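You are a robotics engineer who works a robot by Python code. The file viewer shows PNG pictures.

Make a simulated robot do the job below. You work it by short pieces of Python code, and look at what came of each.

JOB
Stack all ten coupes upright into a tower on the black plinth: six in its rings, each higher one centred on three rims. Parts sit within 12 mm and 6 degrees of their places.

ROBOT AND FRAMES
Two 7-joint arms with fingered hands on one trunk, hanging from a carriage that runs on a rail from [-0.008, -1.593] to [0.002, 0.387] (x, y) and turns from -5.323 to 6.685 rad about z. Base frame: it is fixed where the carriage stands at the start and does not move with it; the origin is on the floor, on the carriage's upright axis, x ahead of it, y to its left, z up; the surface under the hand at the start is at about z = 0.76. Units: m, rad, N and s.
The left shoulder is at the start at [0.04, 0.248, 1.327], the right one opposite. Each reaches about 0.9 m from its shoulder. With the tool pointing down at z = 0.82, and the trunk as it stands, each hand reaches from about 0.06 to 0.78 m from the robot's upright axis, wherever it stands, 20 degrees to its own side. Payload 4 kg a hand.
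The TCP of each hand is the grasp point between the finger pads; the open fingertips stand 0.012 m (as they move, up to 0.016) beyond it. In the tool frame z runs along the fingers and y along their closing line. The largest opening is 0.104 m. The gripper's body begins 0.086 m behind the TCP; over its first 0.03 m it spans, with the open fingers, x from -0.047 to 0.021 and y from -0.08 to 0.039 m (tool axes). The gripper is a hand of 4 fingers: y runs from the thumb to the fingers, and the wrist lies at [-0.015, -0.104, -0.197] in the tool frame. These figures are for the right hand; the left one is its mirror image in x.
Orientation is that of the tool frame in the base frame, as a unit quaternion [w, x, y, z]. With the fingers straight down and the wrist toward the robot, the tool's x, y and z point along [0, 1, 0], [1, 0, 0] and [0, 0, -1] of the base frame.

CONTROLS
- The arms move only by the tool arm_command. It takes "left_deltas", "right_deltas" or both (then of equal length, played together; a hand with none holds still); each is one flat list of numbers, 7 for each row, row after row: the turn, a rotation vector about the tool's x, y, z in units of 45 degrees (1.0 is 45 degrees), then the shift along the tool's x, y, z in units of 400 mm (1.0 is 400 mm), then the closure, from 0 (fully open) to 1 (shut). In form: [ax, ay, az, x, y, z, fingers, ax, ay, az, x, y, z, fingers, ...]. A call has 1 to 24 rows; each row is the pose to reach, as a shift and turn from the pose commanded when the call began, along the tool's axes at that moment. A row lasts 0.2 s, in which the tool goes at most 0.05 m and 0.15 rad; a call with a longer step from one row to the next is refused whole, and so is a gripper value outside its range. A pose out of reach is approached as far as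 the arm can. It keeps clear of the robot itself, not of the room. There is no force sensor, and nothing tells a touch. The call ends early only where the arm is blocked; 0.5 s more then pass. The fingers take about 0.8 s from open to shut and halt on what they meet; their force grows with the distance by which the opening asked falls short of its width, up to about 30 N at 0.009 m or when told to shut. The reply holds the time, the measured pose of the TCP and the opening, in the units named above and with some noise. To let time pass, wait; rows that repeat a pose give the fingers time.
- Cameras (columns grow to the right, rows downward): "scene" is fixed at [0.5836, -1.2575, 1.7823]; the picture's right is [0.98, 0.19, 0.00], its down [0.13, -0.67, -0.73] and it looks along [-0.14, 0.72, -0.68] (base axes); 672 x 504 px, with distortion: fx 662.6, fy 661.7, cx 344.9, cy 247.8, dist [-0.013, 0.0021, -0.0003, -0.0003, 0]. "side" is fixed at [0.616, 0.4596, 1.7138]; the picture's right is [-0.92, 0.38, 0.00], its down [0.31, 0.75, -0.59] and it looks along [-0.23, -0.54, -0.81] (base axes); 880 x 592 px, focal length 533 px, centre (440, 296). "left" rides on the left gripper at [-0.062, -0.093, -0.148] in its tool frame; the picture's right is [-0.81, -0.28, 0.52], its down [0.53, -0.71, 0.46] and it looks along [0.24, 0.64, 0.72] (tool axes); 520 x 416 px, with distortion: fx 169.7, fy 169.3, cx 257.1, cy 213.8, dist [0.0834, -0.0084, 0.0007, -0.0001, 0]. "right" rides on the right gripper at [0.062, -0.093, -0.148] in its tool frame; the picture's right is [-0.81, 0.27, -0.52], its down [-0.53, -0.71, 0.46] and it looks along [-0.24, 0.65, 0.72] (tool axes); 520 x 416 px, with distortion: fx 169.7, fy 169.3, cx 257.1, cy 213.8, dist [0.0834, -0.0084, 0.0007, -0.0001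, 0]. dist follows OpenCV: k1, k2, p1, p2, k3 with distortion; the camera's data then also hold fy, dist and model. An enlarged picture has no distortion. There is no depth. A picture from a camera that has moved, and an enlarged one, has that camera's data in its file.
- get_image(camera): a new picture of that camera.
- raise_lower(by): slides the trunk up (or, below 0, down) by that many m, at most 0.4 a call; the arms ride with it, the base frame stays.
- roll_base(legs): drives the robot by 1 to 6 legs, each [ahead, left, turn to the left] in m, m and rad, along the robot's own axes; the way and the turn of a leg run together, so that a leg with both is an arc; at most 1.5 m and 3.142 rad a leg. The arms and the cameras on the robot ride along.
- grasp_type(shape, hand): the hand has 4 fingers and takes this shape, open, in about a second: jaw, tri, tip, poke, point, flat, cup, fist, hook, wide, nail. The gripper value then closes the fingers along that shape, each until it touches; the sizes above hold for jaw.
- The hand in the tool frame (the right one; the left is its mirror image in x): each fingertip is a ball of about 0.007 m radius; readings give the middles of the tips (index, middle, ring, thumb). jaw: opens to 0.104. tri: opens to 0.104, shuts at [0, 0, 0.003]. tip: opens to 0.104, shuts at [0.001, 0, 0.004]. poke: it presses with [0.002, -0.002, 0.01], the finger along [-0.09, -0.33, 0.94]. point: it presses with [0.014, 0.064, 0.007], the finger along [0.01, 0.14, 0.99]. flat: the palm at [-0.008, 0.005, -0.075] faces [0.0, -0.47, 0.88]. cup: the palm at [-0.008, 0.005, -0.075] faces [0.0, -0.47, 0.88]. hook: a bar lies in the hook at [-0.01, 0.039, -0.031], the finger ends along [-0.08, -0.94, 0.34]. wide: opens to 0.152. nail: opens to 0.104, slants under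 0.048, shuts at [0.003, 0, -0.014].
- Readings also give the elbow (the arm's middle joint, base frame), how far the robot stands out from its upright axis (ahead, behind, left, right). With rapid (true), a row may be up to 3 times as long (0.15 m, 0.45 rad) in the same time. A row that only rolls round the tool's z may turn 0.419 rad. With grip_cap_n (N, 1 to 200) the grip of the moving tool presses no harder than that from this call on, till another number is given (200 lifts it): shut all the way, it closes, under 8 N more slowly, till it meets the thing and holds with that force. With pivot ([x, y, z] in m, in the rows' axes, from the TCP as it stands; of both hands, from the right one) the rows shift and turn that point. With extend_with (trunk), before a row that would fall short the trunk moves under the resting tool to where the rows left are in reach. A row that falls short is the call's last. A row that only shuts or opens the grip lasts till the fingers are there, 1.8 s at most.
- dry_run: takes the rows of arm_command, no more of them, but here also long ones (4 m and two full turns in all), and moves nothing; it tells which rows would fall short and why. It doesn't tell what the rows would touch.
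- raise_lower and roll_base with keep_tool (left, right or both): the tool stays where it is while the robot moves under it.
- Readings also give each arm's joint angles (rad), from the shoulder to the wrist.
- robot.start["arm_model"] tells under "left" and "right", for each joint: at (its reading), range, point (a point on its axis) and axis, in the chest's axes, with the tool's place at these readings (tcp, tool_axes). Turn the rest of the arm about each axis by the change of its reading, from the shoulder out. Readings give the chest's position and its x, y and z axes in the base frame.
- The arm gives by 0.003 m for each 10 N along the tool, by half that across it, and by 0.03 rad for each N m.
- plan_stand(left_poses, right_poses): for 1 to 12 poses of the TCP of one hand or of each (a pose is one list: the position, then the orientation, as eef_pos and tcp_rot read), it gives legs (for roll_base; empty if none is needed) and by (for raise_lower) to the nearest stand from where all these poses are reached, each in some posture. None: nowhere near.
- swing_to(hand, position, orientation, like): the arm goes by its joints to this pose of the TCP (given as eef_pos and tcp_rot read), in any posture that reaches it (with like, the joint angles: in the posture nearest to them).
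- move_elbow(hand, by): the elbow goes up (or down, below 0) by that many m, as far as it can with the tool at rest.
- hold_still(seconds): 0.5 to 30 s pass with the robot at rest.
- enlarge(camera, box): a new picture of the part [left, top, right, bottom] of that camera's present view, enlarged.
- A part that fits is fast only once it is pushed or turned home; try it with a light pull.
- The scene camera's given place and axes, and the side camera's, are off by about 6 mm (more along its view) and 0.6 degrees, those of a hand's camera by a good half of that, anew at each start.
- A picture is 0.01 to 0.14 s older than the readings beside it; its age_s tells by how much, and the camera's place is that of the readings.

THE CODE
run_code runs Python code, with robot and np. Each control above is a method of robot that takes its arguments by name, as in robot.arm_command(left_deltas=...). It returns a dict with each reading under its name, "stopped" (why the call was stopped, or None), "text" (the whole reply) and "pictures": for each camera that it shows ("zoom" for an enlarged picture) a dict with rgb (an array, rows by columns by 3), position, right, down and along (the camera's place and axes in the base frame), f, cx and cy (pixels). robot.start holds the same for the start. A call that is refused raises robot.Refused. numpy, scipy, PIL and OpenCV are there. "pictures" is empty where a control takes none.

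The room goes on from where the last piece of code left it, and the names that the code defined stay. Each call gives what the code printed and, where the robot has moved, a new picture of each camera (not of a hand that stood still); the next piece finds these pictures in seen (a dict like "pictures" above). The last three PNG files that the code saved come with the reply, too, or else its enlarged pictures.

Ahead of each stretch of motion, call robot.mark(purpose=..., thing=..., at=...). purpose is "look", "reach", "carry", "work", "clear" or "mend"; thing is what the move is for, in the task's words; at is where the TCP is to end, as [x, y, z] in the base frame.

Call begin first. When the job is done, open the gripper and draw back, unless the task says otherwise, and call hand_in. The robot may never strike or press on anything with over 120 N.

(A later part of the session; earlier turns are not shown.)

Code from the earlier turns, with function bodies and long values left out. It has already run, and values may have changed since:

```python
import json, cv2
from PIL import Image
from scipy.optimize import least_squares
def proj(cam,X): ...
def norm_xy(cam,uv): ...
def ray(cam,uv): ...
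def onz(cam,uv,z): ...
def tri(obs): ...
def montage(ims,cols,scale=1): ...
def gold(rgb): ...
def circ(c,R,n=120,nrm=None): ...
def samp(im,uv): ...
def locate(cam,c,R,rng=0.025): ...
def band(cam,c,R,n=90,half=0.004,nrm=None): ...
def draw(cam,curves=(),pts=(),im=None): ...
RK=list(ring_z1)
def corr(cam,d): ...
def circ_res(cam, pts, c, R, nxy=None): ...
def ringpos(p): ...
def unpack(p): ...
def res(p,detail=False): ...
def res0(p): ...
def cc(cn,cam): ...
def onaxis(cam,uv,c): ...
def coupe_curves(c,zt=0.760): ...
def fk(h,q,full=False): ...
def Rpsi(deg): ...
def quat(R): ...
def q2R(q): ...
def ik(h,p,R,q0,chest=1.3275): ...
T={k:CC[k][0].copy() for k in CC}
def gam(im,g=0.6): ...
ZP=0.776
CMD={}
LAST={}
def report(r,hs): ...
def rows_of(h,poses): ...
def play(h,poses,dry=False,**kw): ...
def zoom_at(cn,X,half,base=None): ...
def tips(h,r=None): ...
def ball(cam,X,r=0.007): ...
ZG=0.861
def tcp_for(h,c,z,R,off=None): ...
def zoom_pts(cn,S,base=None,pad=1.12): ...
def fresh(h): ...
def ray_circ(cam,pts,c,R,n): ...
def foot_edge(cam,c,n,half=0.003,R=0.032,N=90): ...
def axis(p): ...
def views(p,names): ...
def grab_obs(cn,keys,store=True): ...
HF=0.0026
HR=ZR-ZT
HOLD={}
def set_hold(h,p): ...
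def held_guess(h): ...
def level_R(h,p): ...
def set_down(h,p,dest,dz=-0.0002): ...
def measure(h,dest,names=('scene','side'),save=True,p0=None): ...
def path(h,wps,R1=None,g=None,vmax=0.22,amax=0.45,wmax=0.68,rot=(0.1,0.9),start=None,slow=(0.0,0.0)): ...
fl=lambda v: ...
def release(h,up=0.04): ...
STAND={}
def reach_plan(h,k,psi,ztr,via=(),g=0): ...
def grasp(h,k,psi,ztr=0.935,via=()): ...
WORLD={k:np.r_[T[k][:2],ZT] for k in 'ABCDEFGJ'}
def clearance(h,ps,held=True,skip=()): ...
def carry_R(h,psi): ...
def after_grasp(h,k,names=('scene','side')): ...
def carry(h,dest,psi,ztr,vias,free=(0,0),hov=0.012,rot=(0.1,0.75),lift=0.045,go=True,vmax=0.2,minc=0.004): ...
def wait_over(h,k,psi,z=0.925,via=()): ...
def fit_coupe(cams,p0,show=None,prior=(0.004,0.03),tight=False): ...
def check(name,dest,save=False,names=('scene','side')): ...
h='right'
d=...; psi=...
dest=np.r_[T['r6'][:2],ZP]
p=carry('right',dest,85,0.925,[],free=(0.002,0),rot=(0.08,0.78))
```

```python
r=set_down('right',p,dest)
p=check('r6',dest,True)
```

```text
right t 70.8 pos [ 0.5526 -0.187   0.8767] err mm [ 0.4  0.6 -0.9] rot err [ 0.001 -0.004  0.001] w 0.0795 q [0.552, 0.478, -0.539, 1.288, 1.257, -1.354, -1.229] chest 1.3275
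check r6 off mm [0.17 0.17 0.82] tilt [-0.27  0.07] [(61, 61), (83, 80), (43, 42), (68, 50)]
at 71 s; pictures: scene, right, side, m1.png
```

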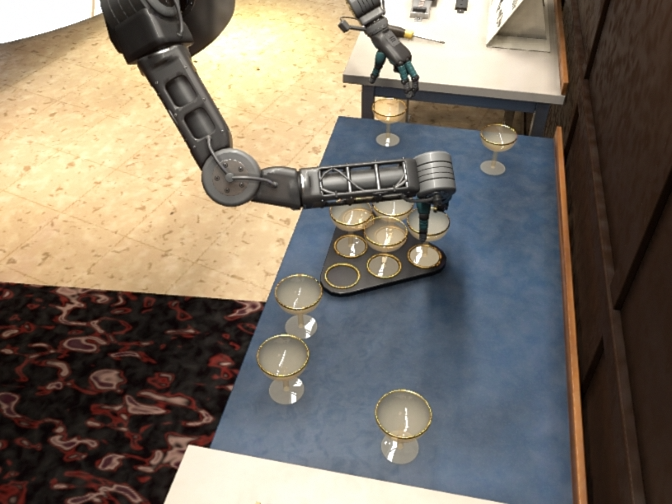

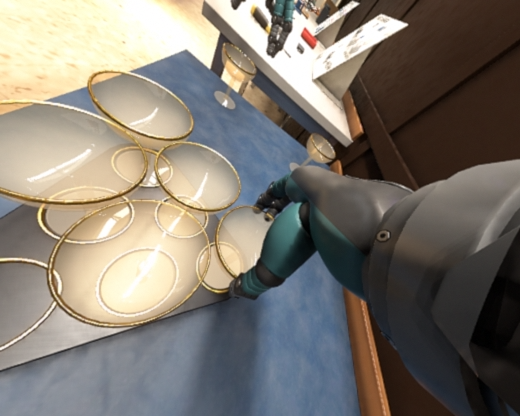

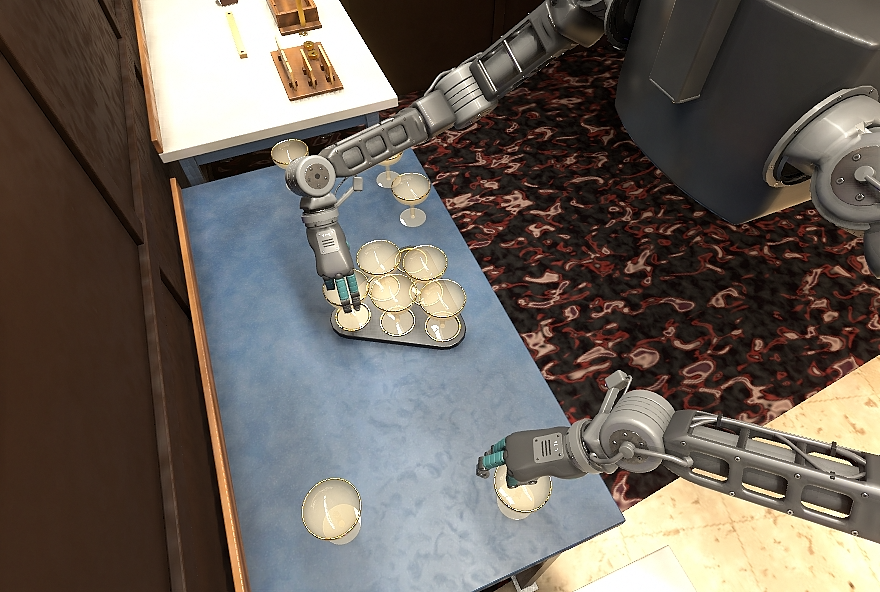

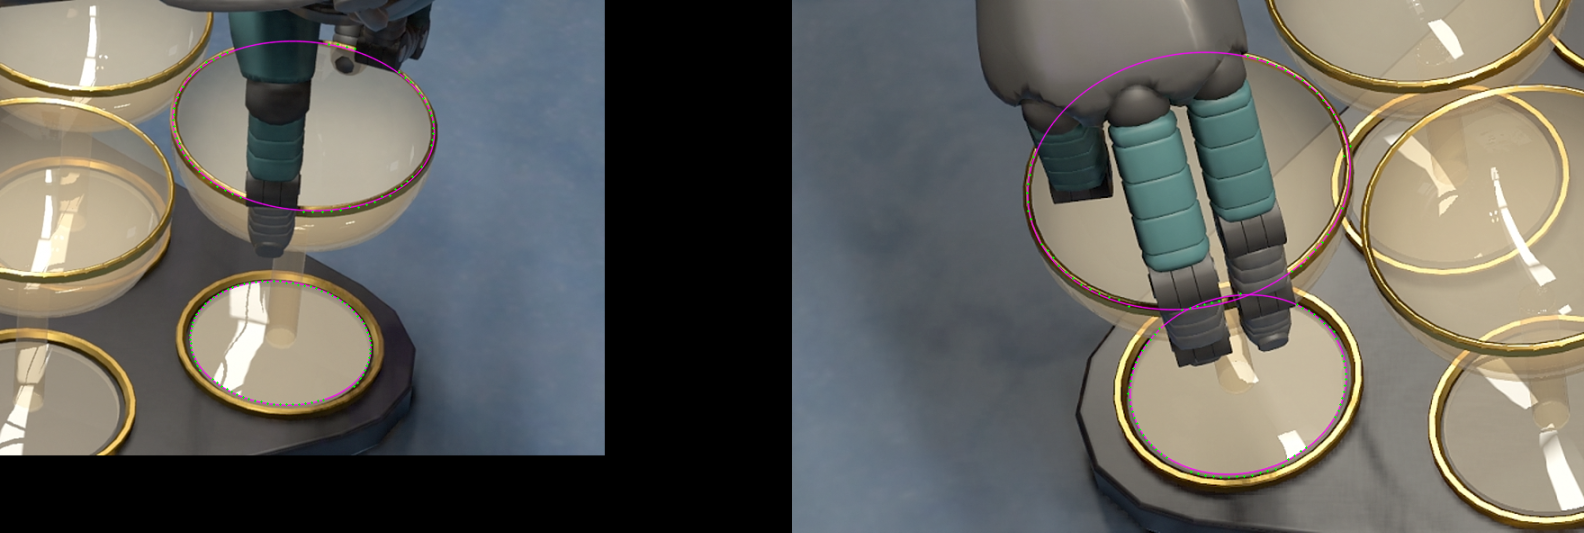

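```python
h='right';release(h);WORLD['r6']=check('r6',dest)[:3]
ps,goal,R=reach_plan(h,'D',-15,0.94);c=clearance(h,ps,False);d=play(h,ps,dry=True)
if d['text'].startswith('every row') and np.linalg.norm(WORLD['r6']-dest)<0.002 and c>0.003:
    grasp(h,'D',-15,0.94);p=after_grasp(h,'D')
```

```text
right t 73.0 pos [ 0.552  -0.1862  0.9185] err mm [-0.2  1.4  0.9] rot err [-0.001  0.004  0.001] w 0.101 q [0.576, 0.506, -0.525, 1.372, 1.271, -1.419, -1.15] chest 1.3275
check r6 off mm [-0.4   0.39  0.35] tilt [-0.1  -0.02] [(78, 77), (89, 88), (51, 51), (74, 62)]
clearance mm (row of 19): {('hand', 'r5'): (np.float64(31.5), 2.25), ('hand', 'r4'): (np.float64(29.1), 2.5), ('hand', 'r6'): (np.float64(24.8), 1.25), ('hand', 'D'): (np.float64(4.0), 19.0)}
dry: every row is in reach
right fingertips at the last pose, as now bent (base frame): [[0.389, -0.425, 0.857], [0.388, -0.443, 0.857], [0.32, -0.442, 0.916], [0.275, -0.404, 0.86]]
rows 19
right t 78.0 pos [ 0.3332 -0.4207  0.8623] err mm [ 0.  -1.1  1.3] rot err [ 0.004 -0.005  0.001] w 0.0924 q [-0.721, 0.497, 0.316, 2.192, 0.344, -0.925, 0.4] chest 1.3273
[[0.0079, 0.0559, 0.0045], [-0.0094, 0.0485, 0.0042], [-0.0254, -0.0068, -0.0548], [0.0006, -0.0548, 0.0026]]
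foot off mm [-1.56  0.01 -0.01] tilt deg [-0.01  0.05] [(52, 52), (78, 75), (72, 72), (90, 74)]
(array([-0.0006, -0.002 ,  0.1007]), array([ 0.0009, -0.0005, -1.    ]))
at 78 s; pictures: scene, right, side, m1.png
```

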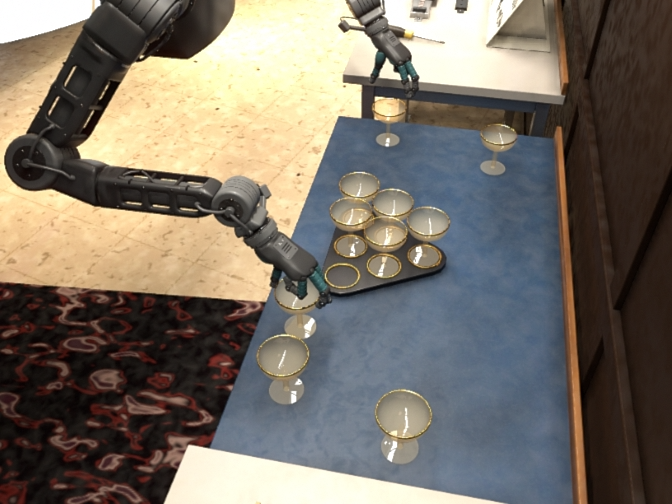

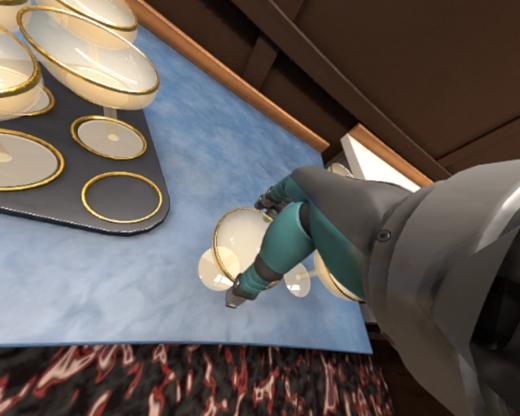

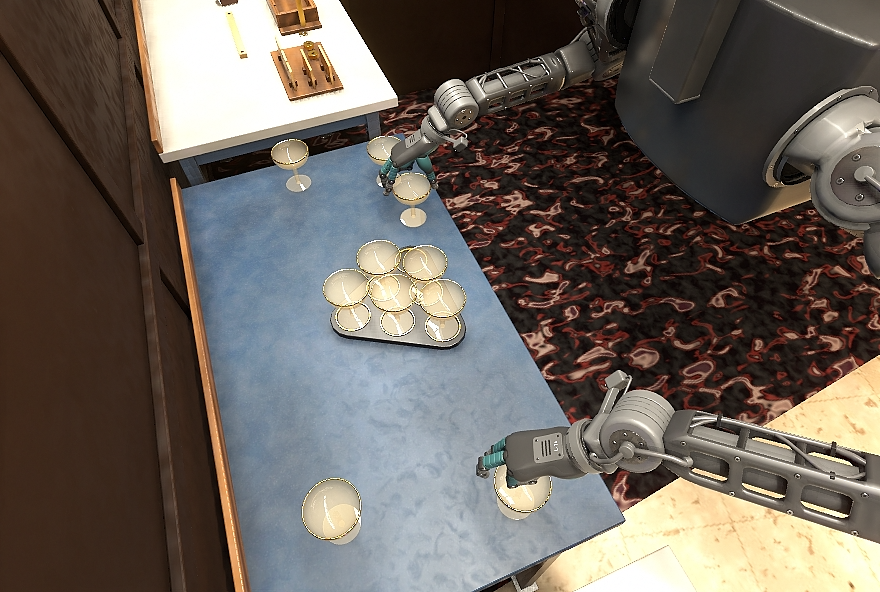

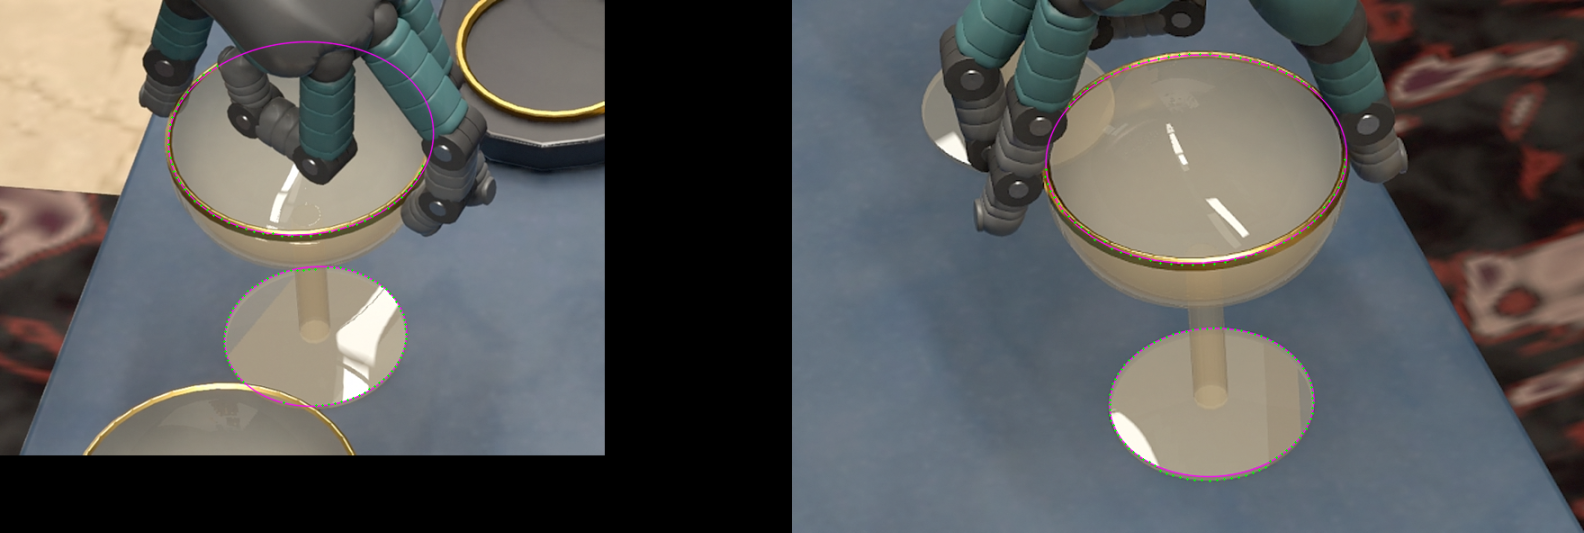

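```python
print(LAST['text'])
P,R,_=CMD[h]
r=play(h,[(P,R,1)]*2);print(r['right_fingertips'])
p=after_grasp(h,'D')
```

```text
time: 78.0
left_eef_pos: [0.4084, 0.2712, 0.9249]
left_tcp_rot: [0.0, 0.842, 0.539, 0.001]
left_gripper_width: 0.0977
left_shape: tri
left_fingertips: [[-0.0083, 0.0593, 0.0028], [0.0092, 0.059, 0.0044], [0.0246, -0.0069, -0.0564], [0.0001, -0.0601, 0.0008]]
left_joint angles: [0.595, 1.396, -1.21, 2.224, 0.606, -0.66, 0.745]
left_elbow: [0.096, 0.5631, 1.2614]
right_eef_pos: [0.3332, -0.4207, 0.8623]
right_tcp_rot: [0.0, 0.793, 0.609, 0.003]
right_gripper_width: 0.0924
right_shape: tri
right_fingertips: [[0.0079, 0.0559, 0.0045], [-0.0094, 0.0485, 0.0042], [-0.0254, -0.0068, -0.0548], [0.0006, -0.0548, 0.0026]]
right_joint angles: [-0.721, 0.497, 0.316, 2.192, 0.344, -0.925, 0.4]
right_elbow: [-0.121, -0.4122, 1.0968]
right joints allow a turn about the tool's z of: [1.745, -3.84]
trunk travel left (down, up): [-0.449, 0.314]
robot x, y, heading: [0.0008, -0.0014, 0.002]
stands out: [0.485, 0.188, 0.635, 0.483]
chest position: [-0.0008, 0.0004, 1.3273]
chest axes: [[1.0, 0.0, 0.0], [0.0, 1.0, 0.0], [0.0, 0.0, 1.0]]
right t 79.0 pos [ 0.3333 -0.4208  0.8626] err mm [ 0.1 -1.2  1.6] rot err [ 0.004 -0.005  0.001] w 0.091 q [-0.719, 0.497, 0.316, 2.192, 0.346, -0.927, 0.4] chest 1.3273
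[[0.0079, 0.0502, 0.0049], [-0.0084, 0.0462, 0.0042], [-0.0249, -0.0074, -0.0607], [0.0003, -0.0524, 0.004]]
foot off mm [-1.14 -0.09 -0.02] tilt deg [0.01 0.04] [(48, 48), (78, 74), (63, 63), (90, 90)]
(array([-0.0006, -0.0016,  0.1007]), array([ 0.0007, -0.0001, -1.    ]))
at 79 s; pictures: scene, side, m1.png
```

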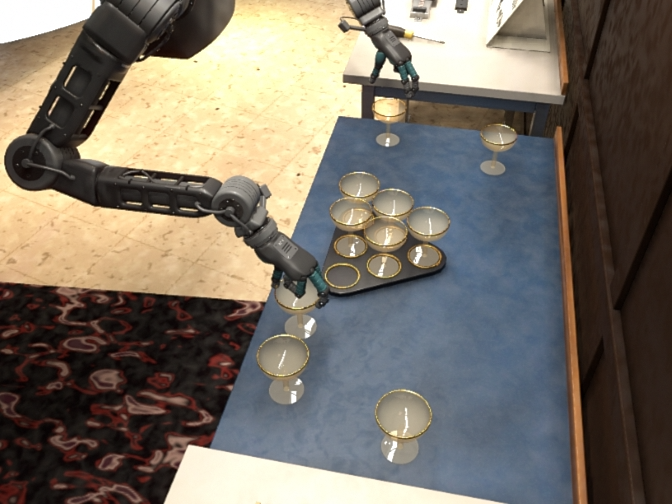

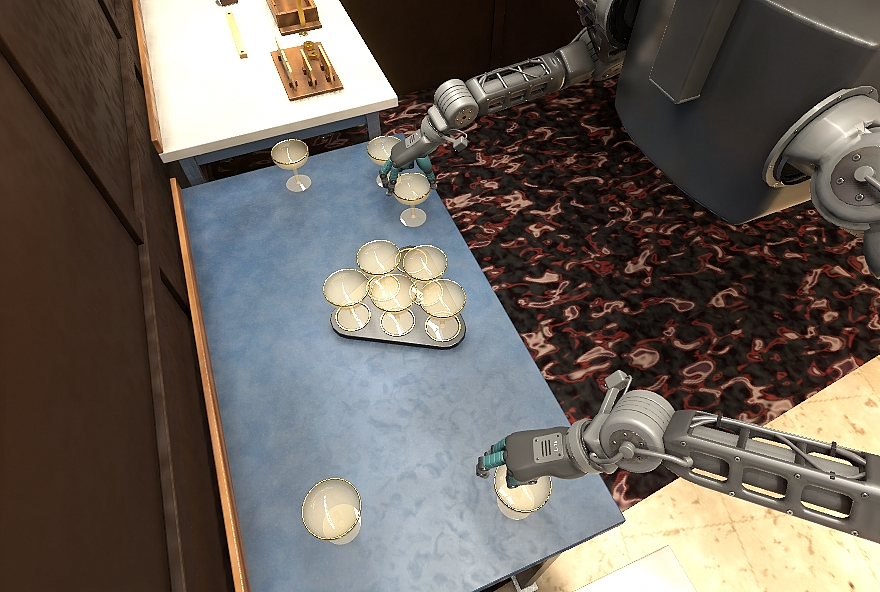

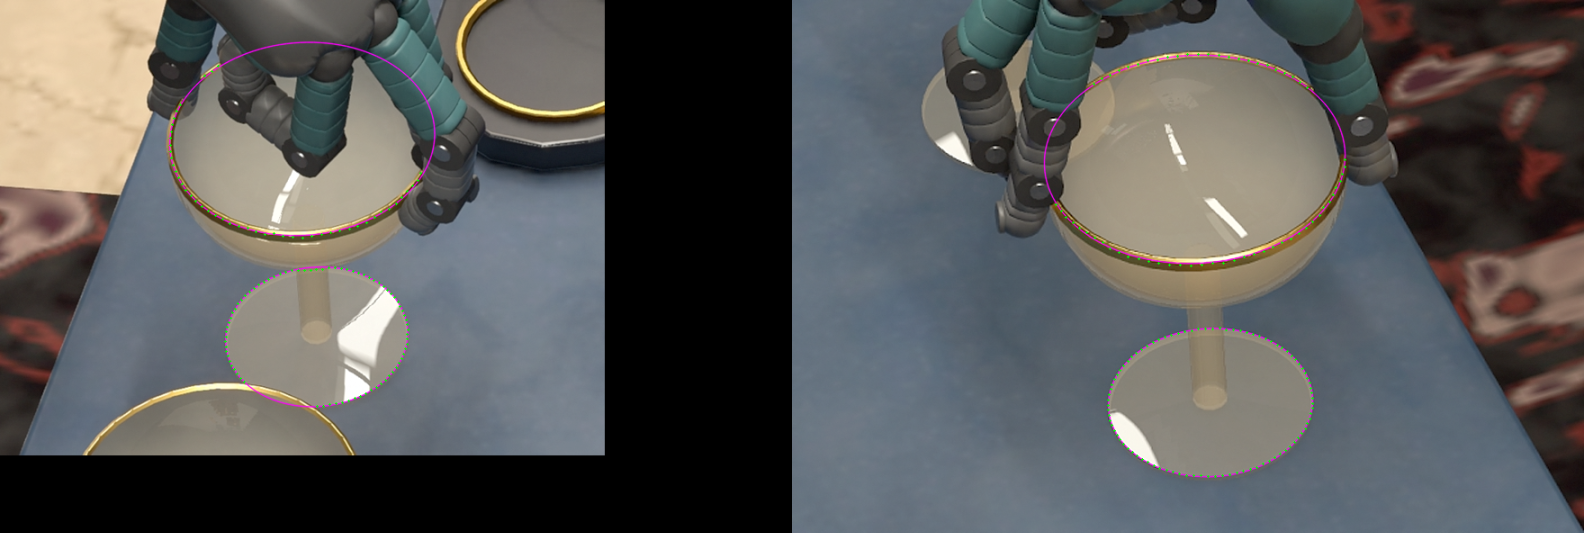

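```python
r=play(h,[(P,R,1)]*2,grip_cap_n=9);print(r['right_fingertips'])
p=after_grasp(h,'D')
```

```text
right t 79.6 pos [ 0.3332 -0.4207  0.8624] err mm [ 0.  -1.1  1.4] rot err [ 0.004 -0.005  0.001] w 0.0902 q [-0.721, 0.496, 0.316, 2.192, 0.344, -0.925, 0.4] chest 1.3273
[[0.0081, 0.0494, 0.0065], [-0.0087, 0.0446, 0.0042], [-0.0247, -0.005, -0.0648], [-0.0008, -0.0536, 0.0026]]
foot off mm [-2.36 -0.18  0.02] tilt deg [0.27 0.01] [(48, 48), (78, 74), (64, 64), (90, 70)]
(array([-0.001 , -0.0027,  0.1007]), array([ 0.0014,  0.0044, -1.    ]))
at 80 s; pictures: scene, side, m1.png
```

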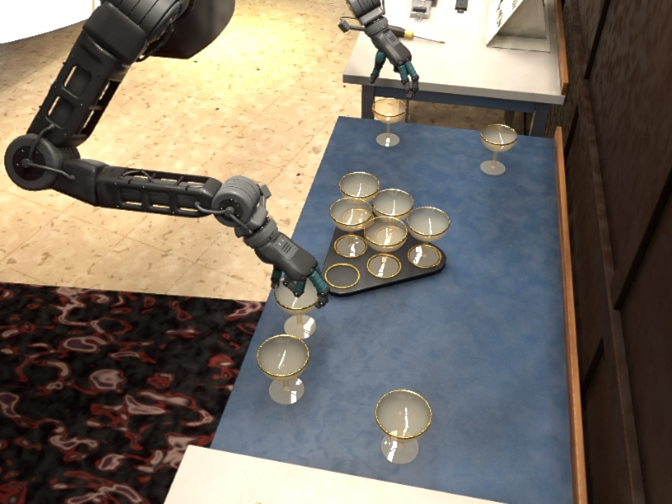

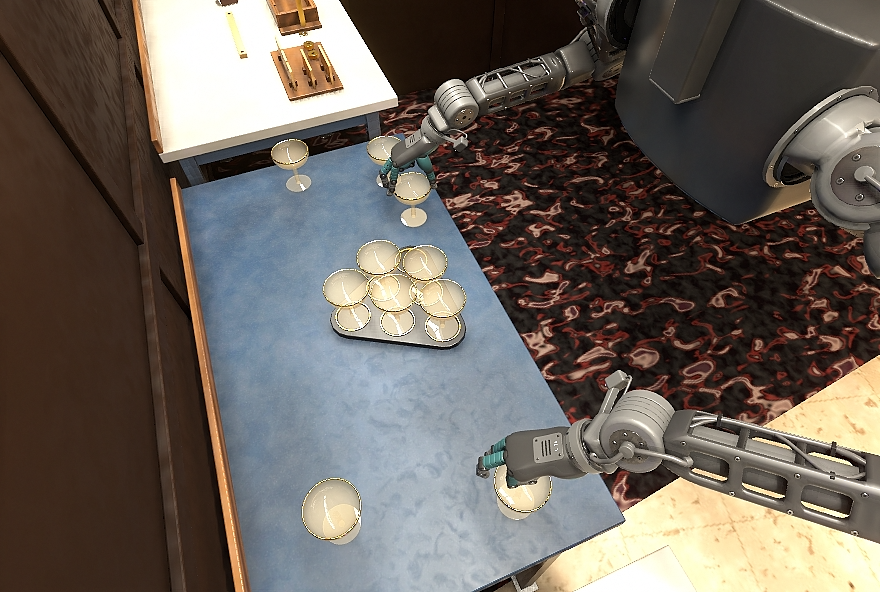

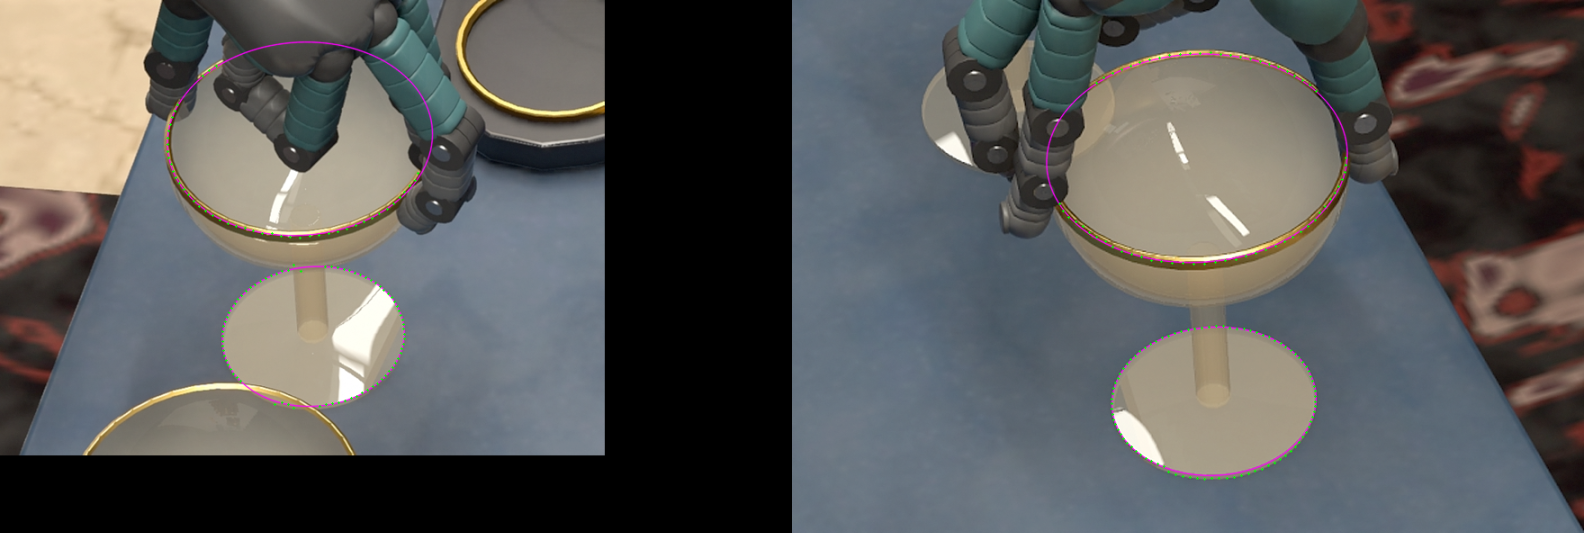

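```python
fresh('right');tp=tips('right')
ims=[]
for cn,X in [('right',tp[:2].mean(0)),('right',tp[3]),('side',tp[:2].mean(0)),('side',tp[3]),('scene',tp[:2].mean(0)),('scene',tp[3])]:
    z=zoom_pts(cn,np.vstack([X+0.022*np.eye(3),X-0.022*np.eye(3)]));ims.append(cv2.resize(gam(z['rgb'],.6),(620,int(620*z['rgb'].shape[0]/z['rgb'].shape[1]))))
Image.fromarray(montage([ims[i] for i in (0,2,4,1,3,5)],3,1)).save('m1.png')
```

```text
at 80 s; pictures: m1.png
```

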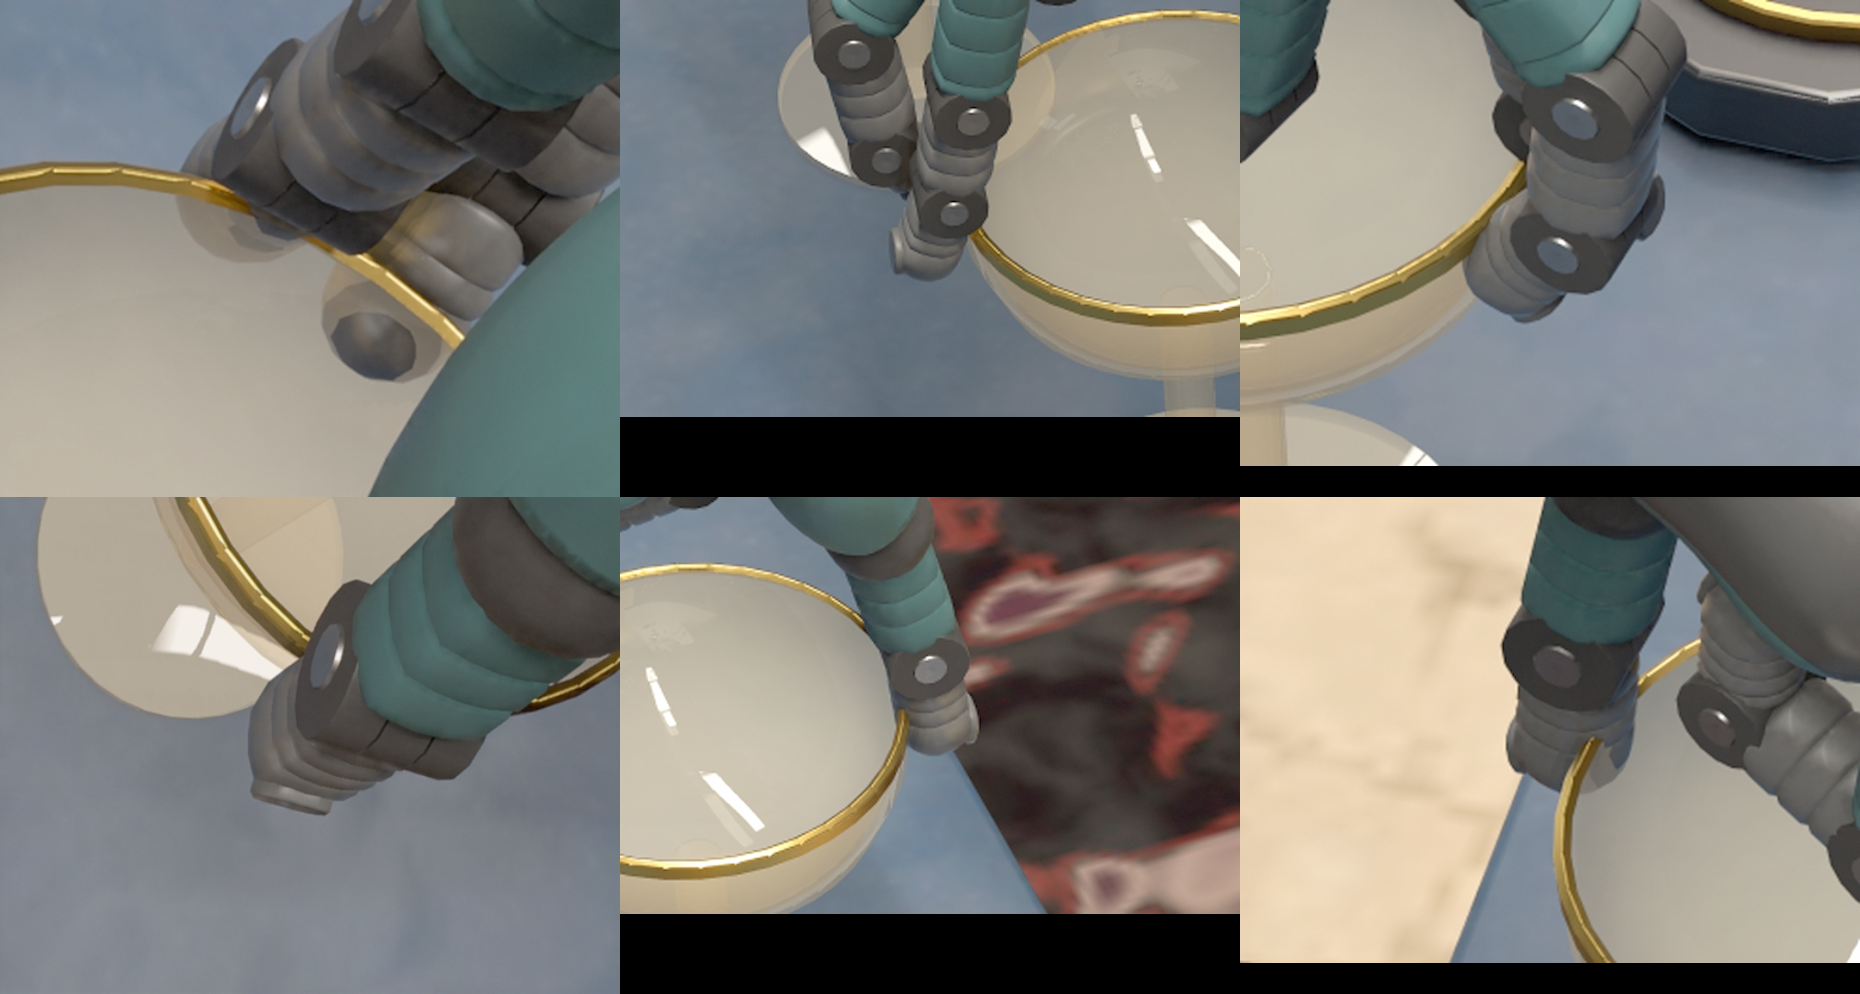

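```python
dest=np.r_[T['r1'][:2],ZP]
robot.mark(purpose='carry',thing='coupe',at=fl(dest+[0,0,0.1007]))
P,R,_=CMD[h]
r=play(h,path(h,[(P+[0,0,0.025],0)],R,1,vmax=0.06,amax=0.25));print(r['right_fingertips'])
g0=held_guess(h);p=measure(h,g0[:3]);set_hold(h,p);print(HOLD[h])
```

```text
right t 80.9 pos [ 0.3325 -0.42    0.8859] err mm [-0.7 -0.4 -0.1] rot err [ 0.004 -0.005  0.001] w 0.0899 q [-0.737, 0.511, 0.356, 2.257, 0.375, -0.983, 0.407] chest 1.3273
[[0.0077, 0.0514, 0.0042], [-0.0092, 0.0457, 0.0038], [-0.0245, -0.0054, -0.066], [0.0007, -0.0513, 0.0041]]
foot off mm [ 1.22  2.2  -0.33] tilt deg [ 0.02 -0.88] [(46, 46), (85, 73), (65, 65), (90, 69)]
(array([ 0.0015, -0.0021,  0.101 ]), array([-0.0148,  0.0043, -0.9999]))
at 81 s; pictures: scene, right, side, m1.png
```

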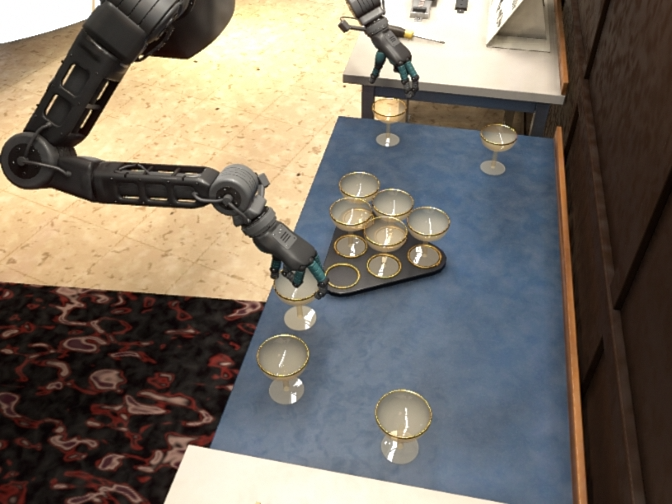

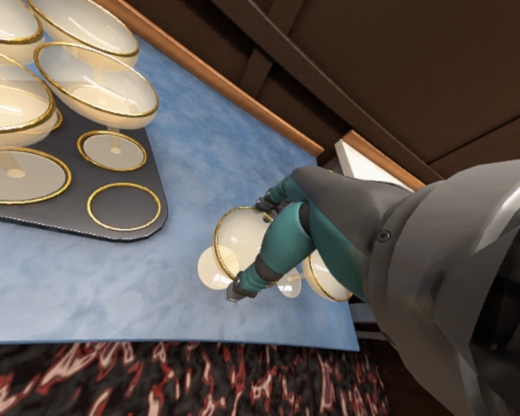

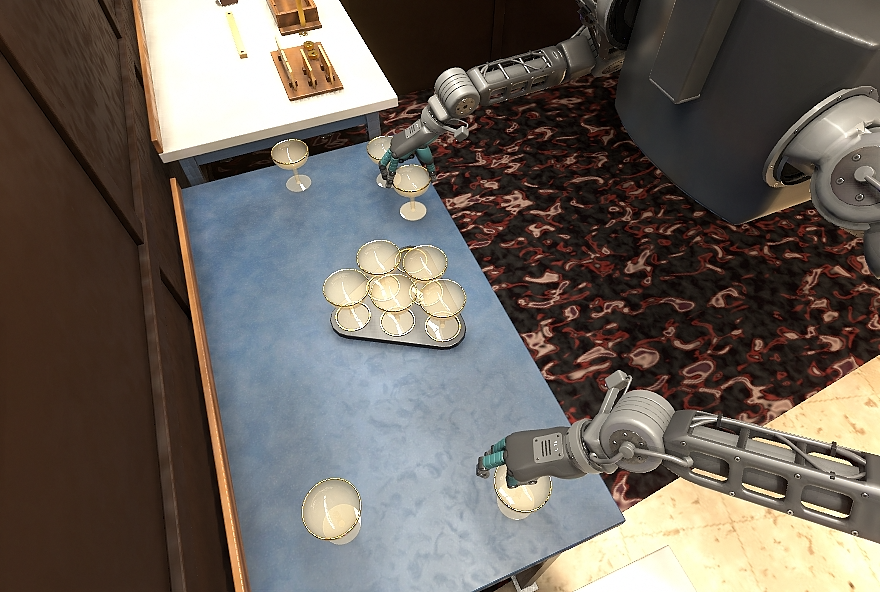

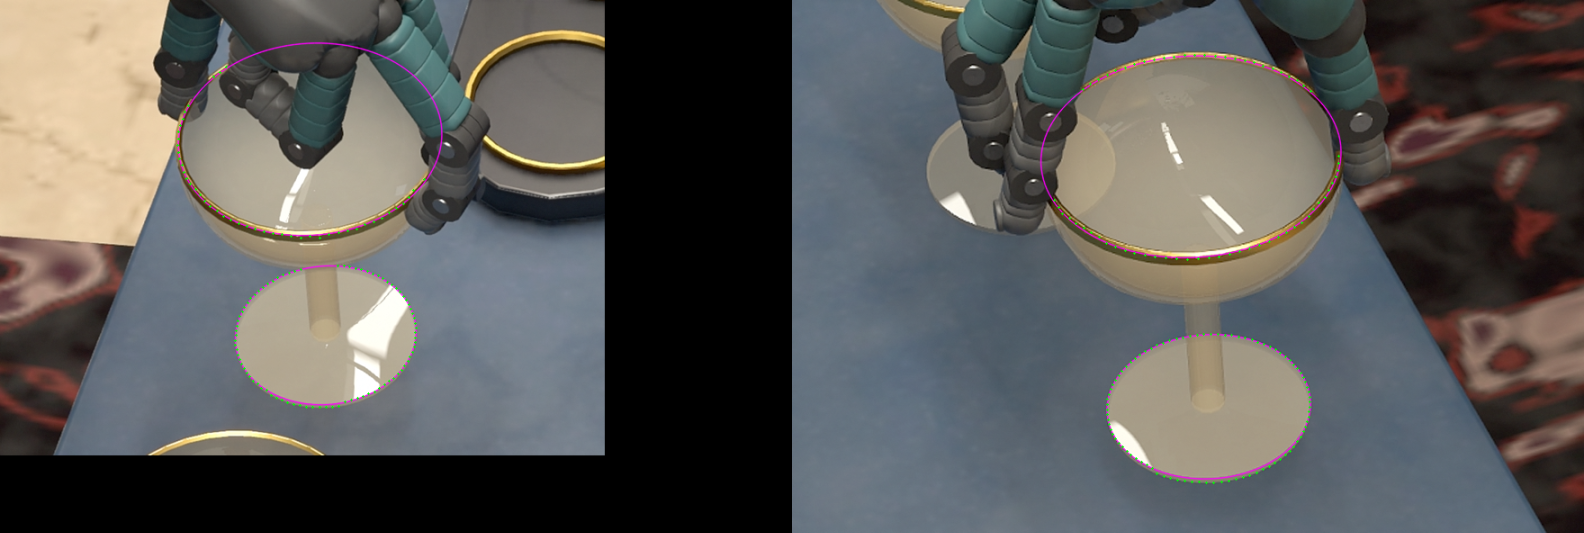

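```python
p=carry('right',dest,-32,0.92,[],free=(-0.0012,-0.002),lift=0.035,vmax=0.15)
```

```text
clearance mm (row of 10): {('glass', 'r4'): (np.float64(6.1), 10.0), ('glass', 'r2'): (np.float64(7.4), 10.0), ('hand', 'r4'): (np.float64(23.0), 10.0), ('hand', 'r2'): (np.float64(30.2), 10.0)}
dry: every row is in reach
right fingertips at the last pose, as now bent (base frame): [[0.438, -0.302, 0.912], [0.425, -0.313, 0.914], [0.373, -0.299, 0.984], [0.348, -0.253, 0.913]]
right t 83.4 pos [ 0.3882 -0.2831  0.8893] err mm [-1.2  0.3  0.3] rot err [ 0.    -0.003  0.003] w 0.0886 q [-0.361, 0.265, -0.141, 2.246, -0.281, -1.398, 0.813] chest 1.3269
[[0.0092, 0.0491, 0.005], [-0.0092, 0.0457, 0.0038], [-0.0245, -0.0054, -0.066], [0.0007, -0.0513, 0.0041]]
foot off mm [-0.43 -2.21 11.61] tilt deg [-0.52 -0.27] [(43, 41), (66, 47), (64, 64), (74, 61)]
at 83 s; pictures: scene, right, side, m1.png
```

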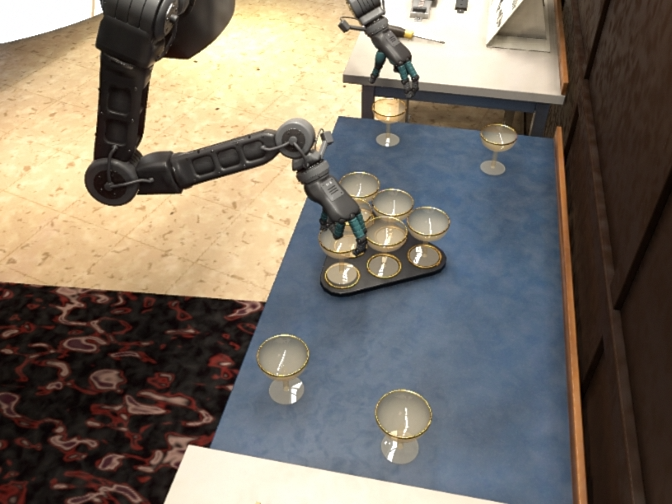

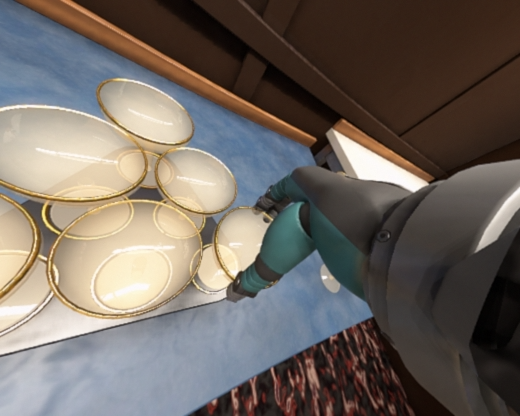

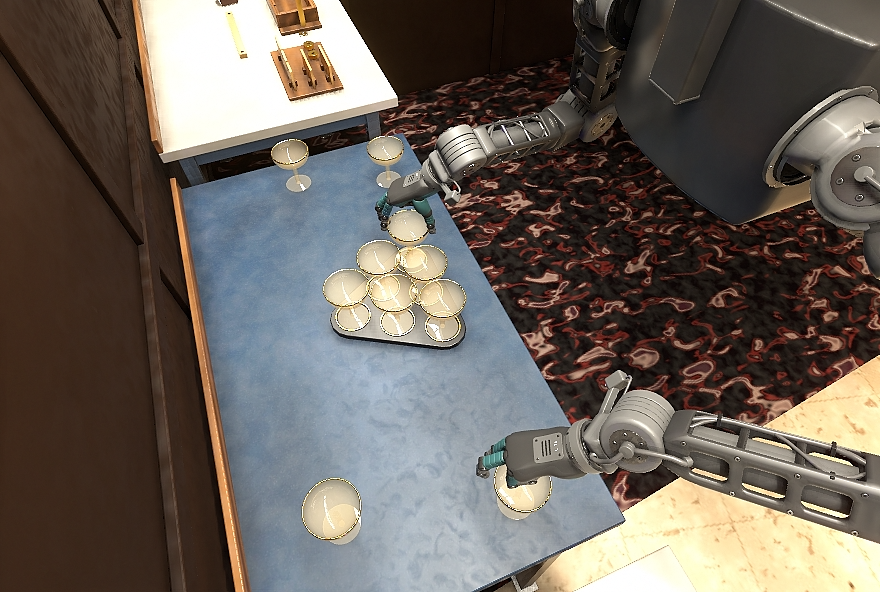

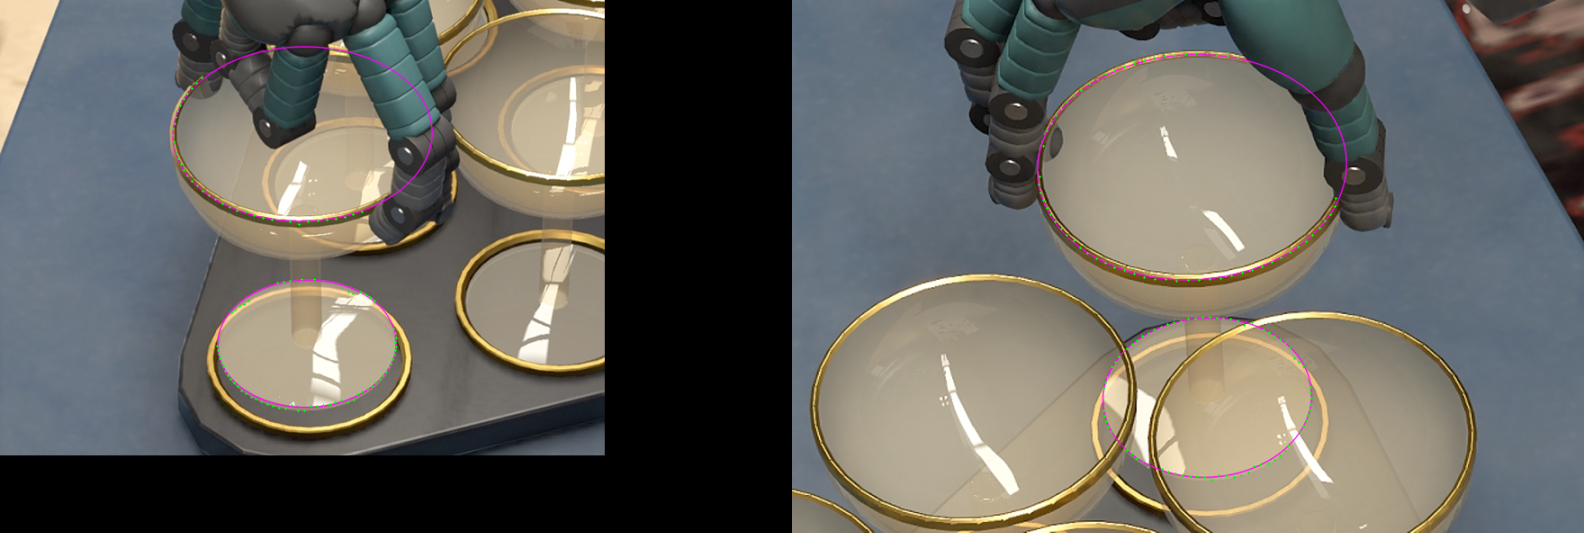

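```python
r=set_down('right',p,dest)
p=check('r1',dest,True)
```

```text
right t 84.8 pos [ 0.3912 -0.28    0.8782] err mm [0.4 0.7 1. ] rot err [ 0.003 -0.004  0.003] w 0.0895 q [-0.354, 0.257, -0.154, 2.213, -0.293, -1.381, 0.82] chest 1.3269
check r1 off mm [-0.41  1.16  0.52] tilt [ 0.18 -0.48] [(39, 38), (80, 78), (61, 61), (78, 71)]
at 85 s; pictures: scene, right, side, m1.png
```

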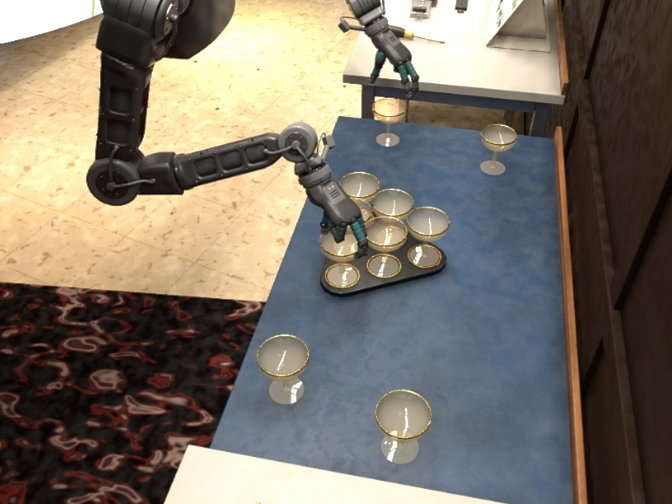

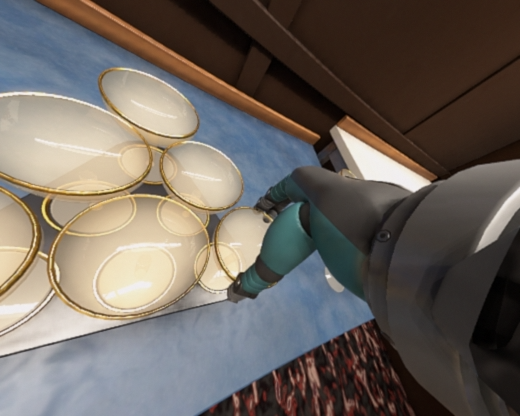

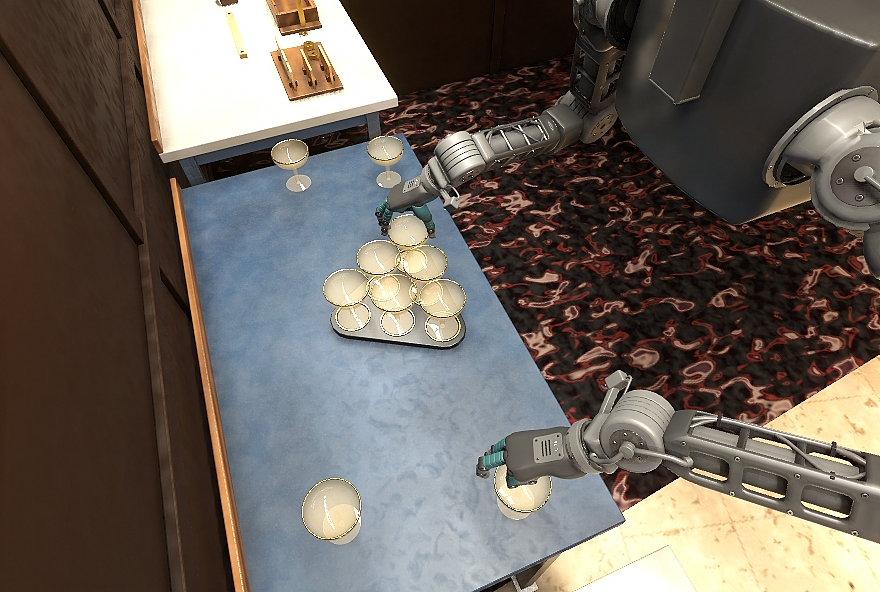

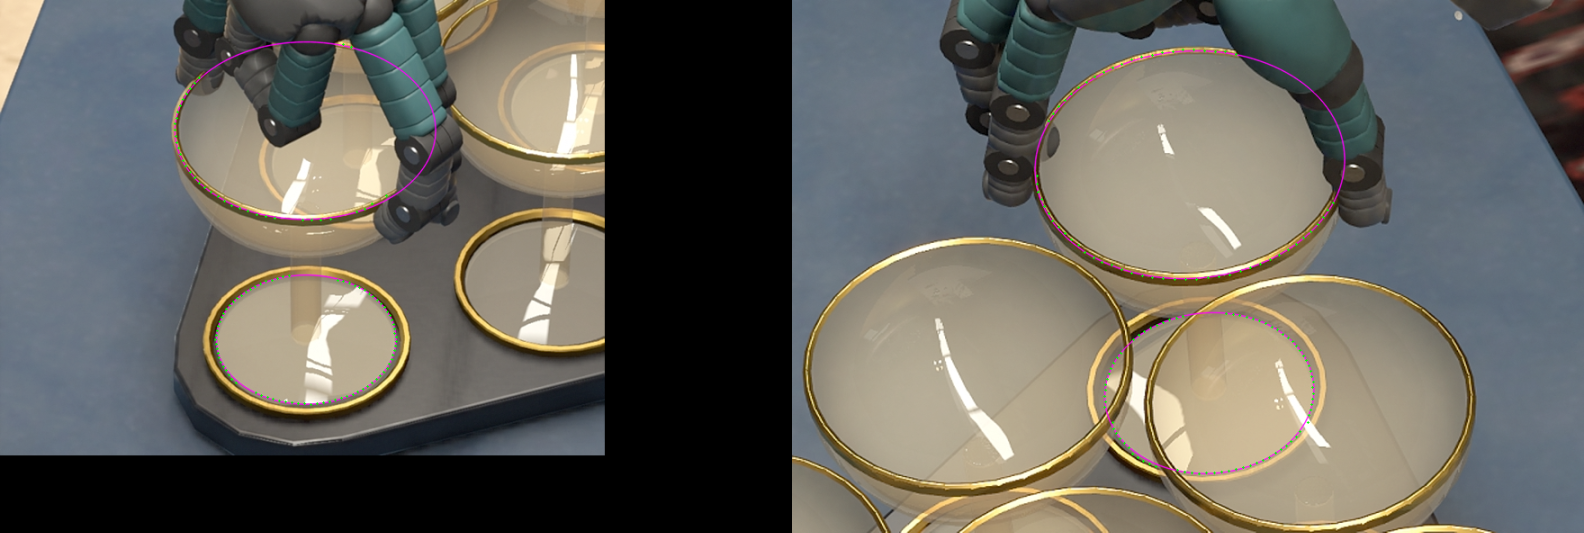

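```python
release('right');WORLD['r1']=dest.copy()
R=Rpsi(-5);d=play('right',path('right',[(np.array([0.40,-0.33,0.93]),0.08),(tcp_for('right',T['A'],0.925,R),0),],R,0,rot=(0,0.9))+[(tcp_for('right',T['A'],ZG,R),R,0)],dry=True)
wait_over('right','A',-5,via=[(0.40,-0.33,0.93)])
for k in RK: WORLD[k]=check(k,np.r_[T[k][:2],ZP])[:3]
z=zoom_at('scene',[0.445,-0.186,0.84],0.17);Image.fromarray(z['rgb']).save('m1.png')
```

```text
right t 91.1 pos [ 0.391  -0.2806  0.9176] err mm [0.2 0.1 0.4] rot err [ 0.003 -0.004  0.003] w 0.0955 q [-0.318, 0.265, -0.143, 2.3, -0.265, -1.496, 0.78] chest 1.3271
dry: every row is in reach
right fingertips at the last pose, as now bent (base frame): [[0.622, -0.644, 0.858], [0.62, -0.661, 0.857], [0.553, -0.672, 0.917], [0.504, -0.642, 0.86]]
clearance mm (row of 13): {('hand', 'r1'): (np.float64(27.9), 0.25)}
right t 94.9 pos [ 0.5624 -0.6476  0.9255] err mm [0.1 0.2 0.5] rot err [-0.001  0.001  0.001] w 0.0955 q [0.363, 0.796, 0.124, 1.047, 0.92, -1.021, -0.426] chest 1.3276
check r1 off mm [-1.52  0.52  0.26] tilt [0.01 0.04] [(72, 71), (13, 9), (87, 87), (78, 78)]
check r2 off mm [-0.13  0.26  0.42] tilt [ 0.06 -0.01] [(72, 72), (77, 77), (75, 73), (75, 73)]
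check r3 off mm [ 0.59 -0.25  0.29] tilt [ 0.02 -0.03] [(84, 84), (76, 76), (79, 78), (82, 67)]
check r4 off mm [-0.7  -0.75  0.46] tilt [-0.02 -0.05] [(70, 70), (82, 82), (79, 79), (65, 64)]
check r5 off mm [ 0.31 -0.22  0.41] tilt [-0.04 -0.  ] [(82, 82), (76, 75), (73, 72), (61, 58)]
check r6 off mm [-0.41  0.43  0.33] tilt [-0.08 -0.05] [(86, 85), (90, 90), (74, 74), (78, 59)]
at 109 s; pictures: scene, right, side, m1.png
```

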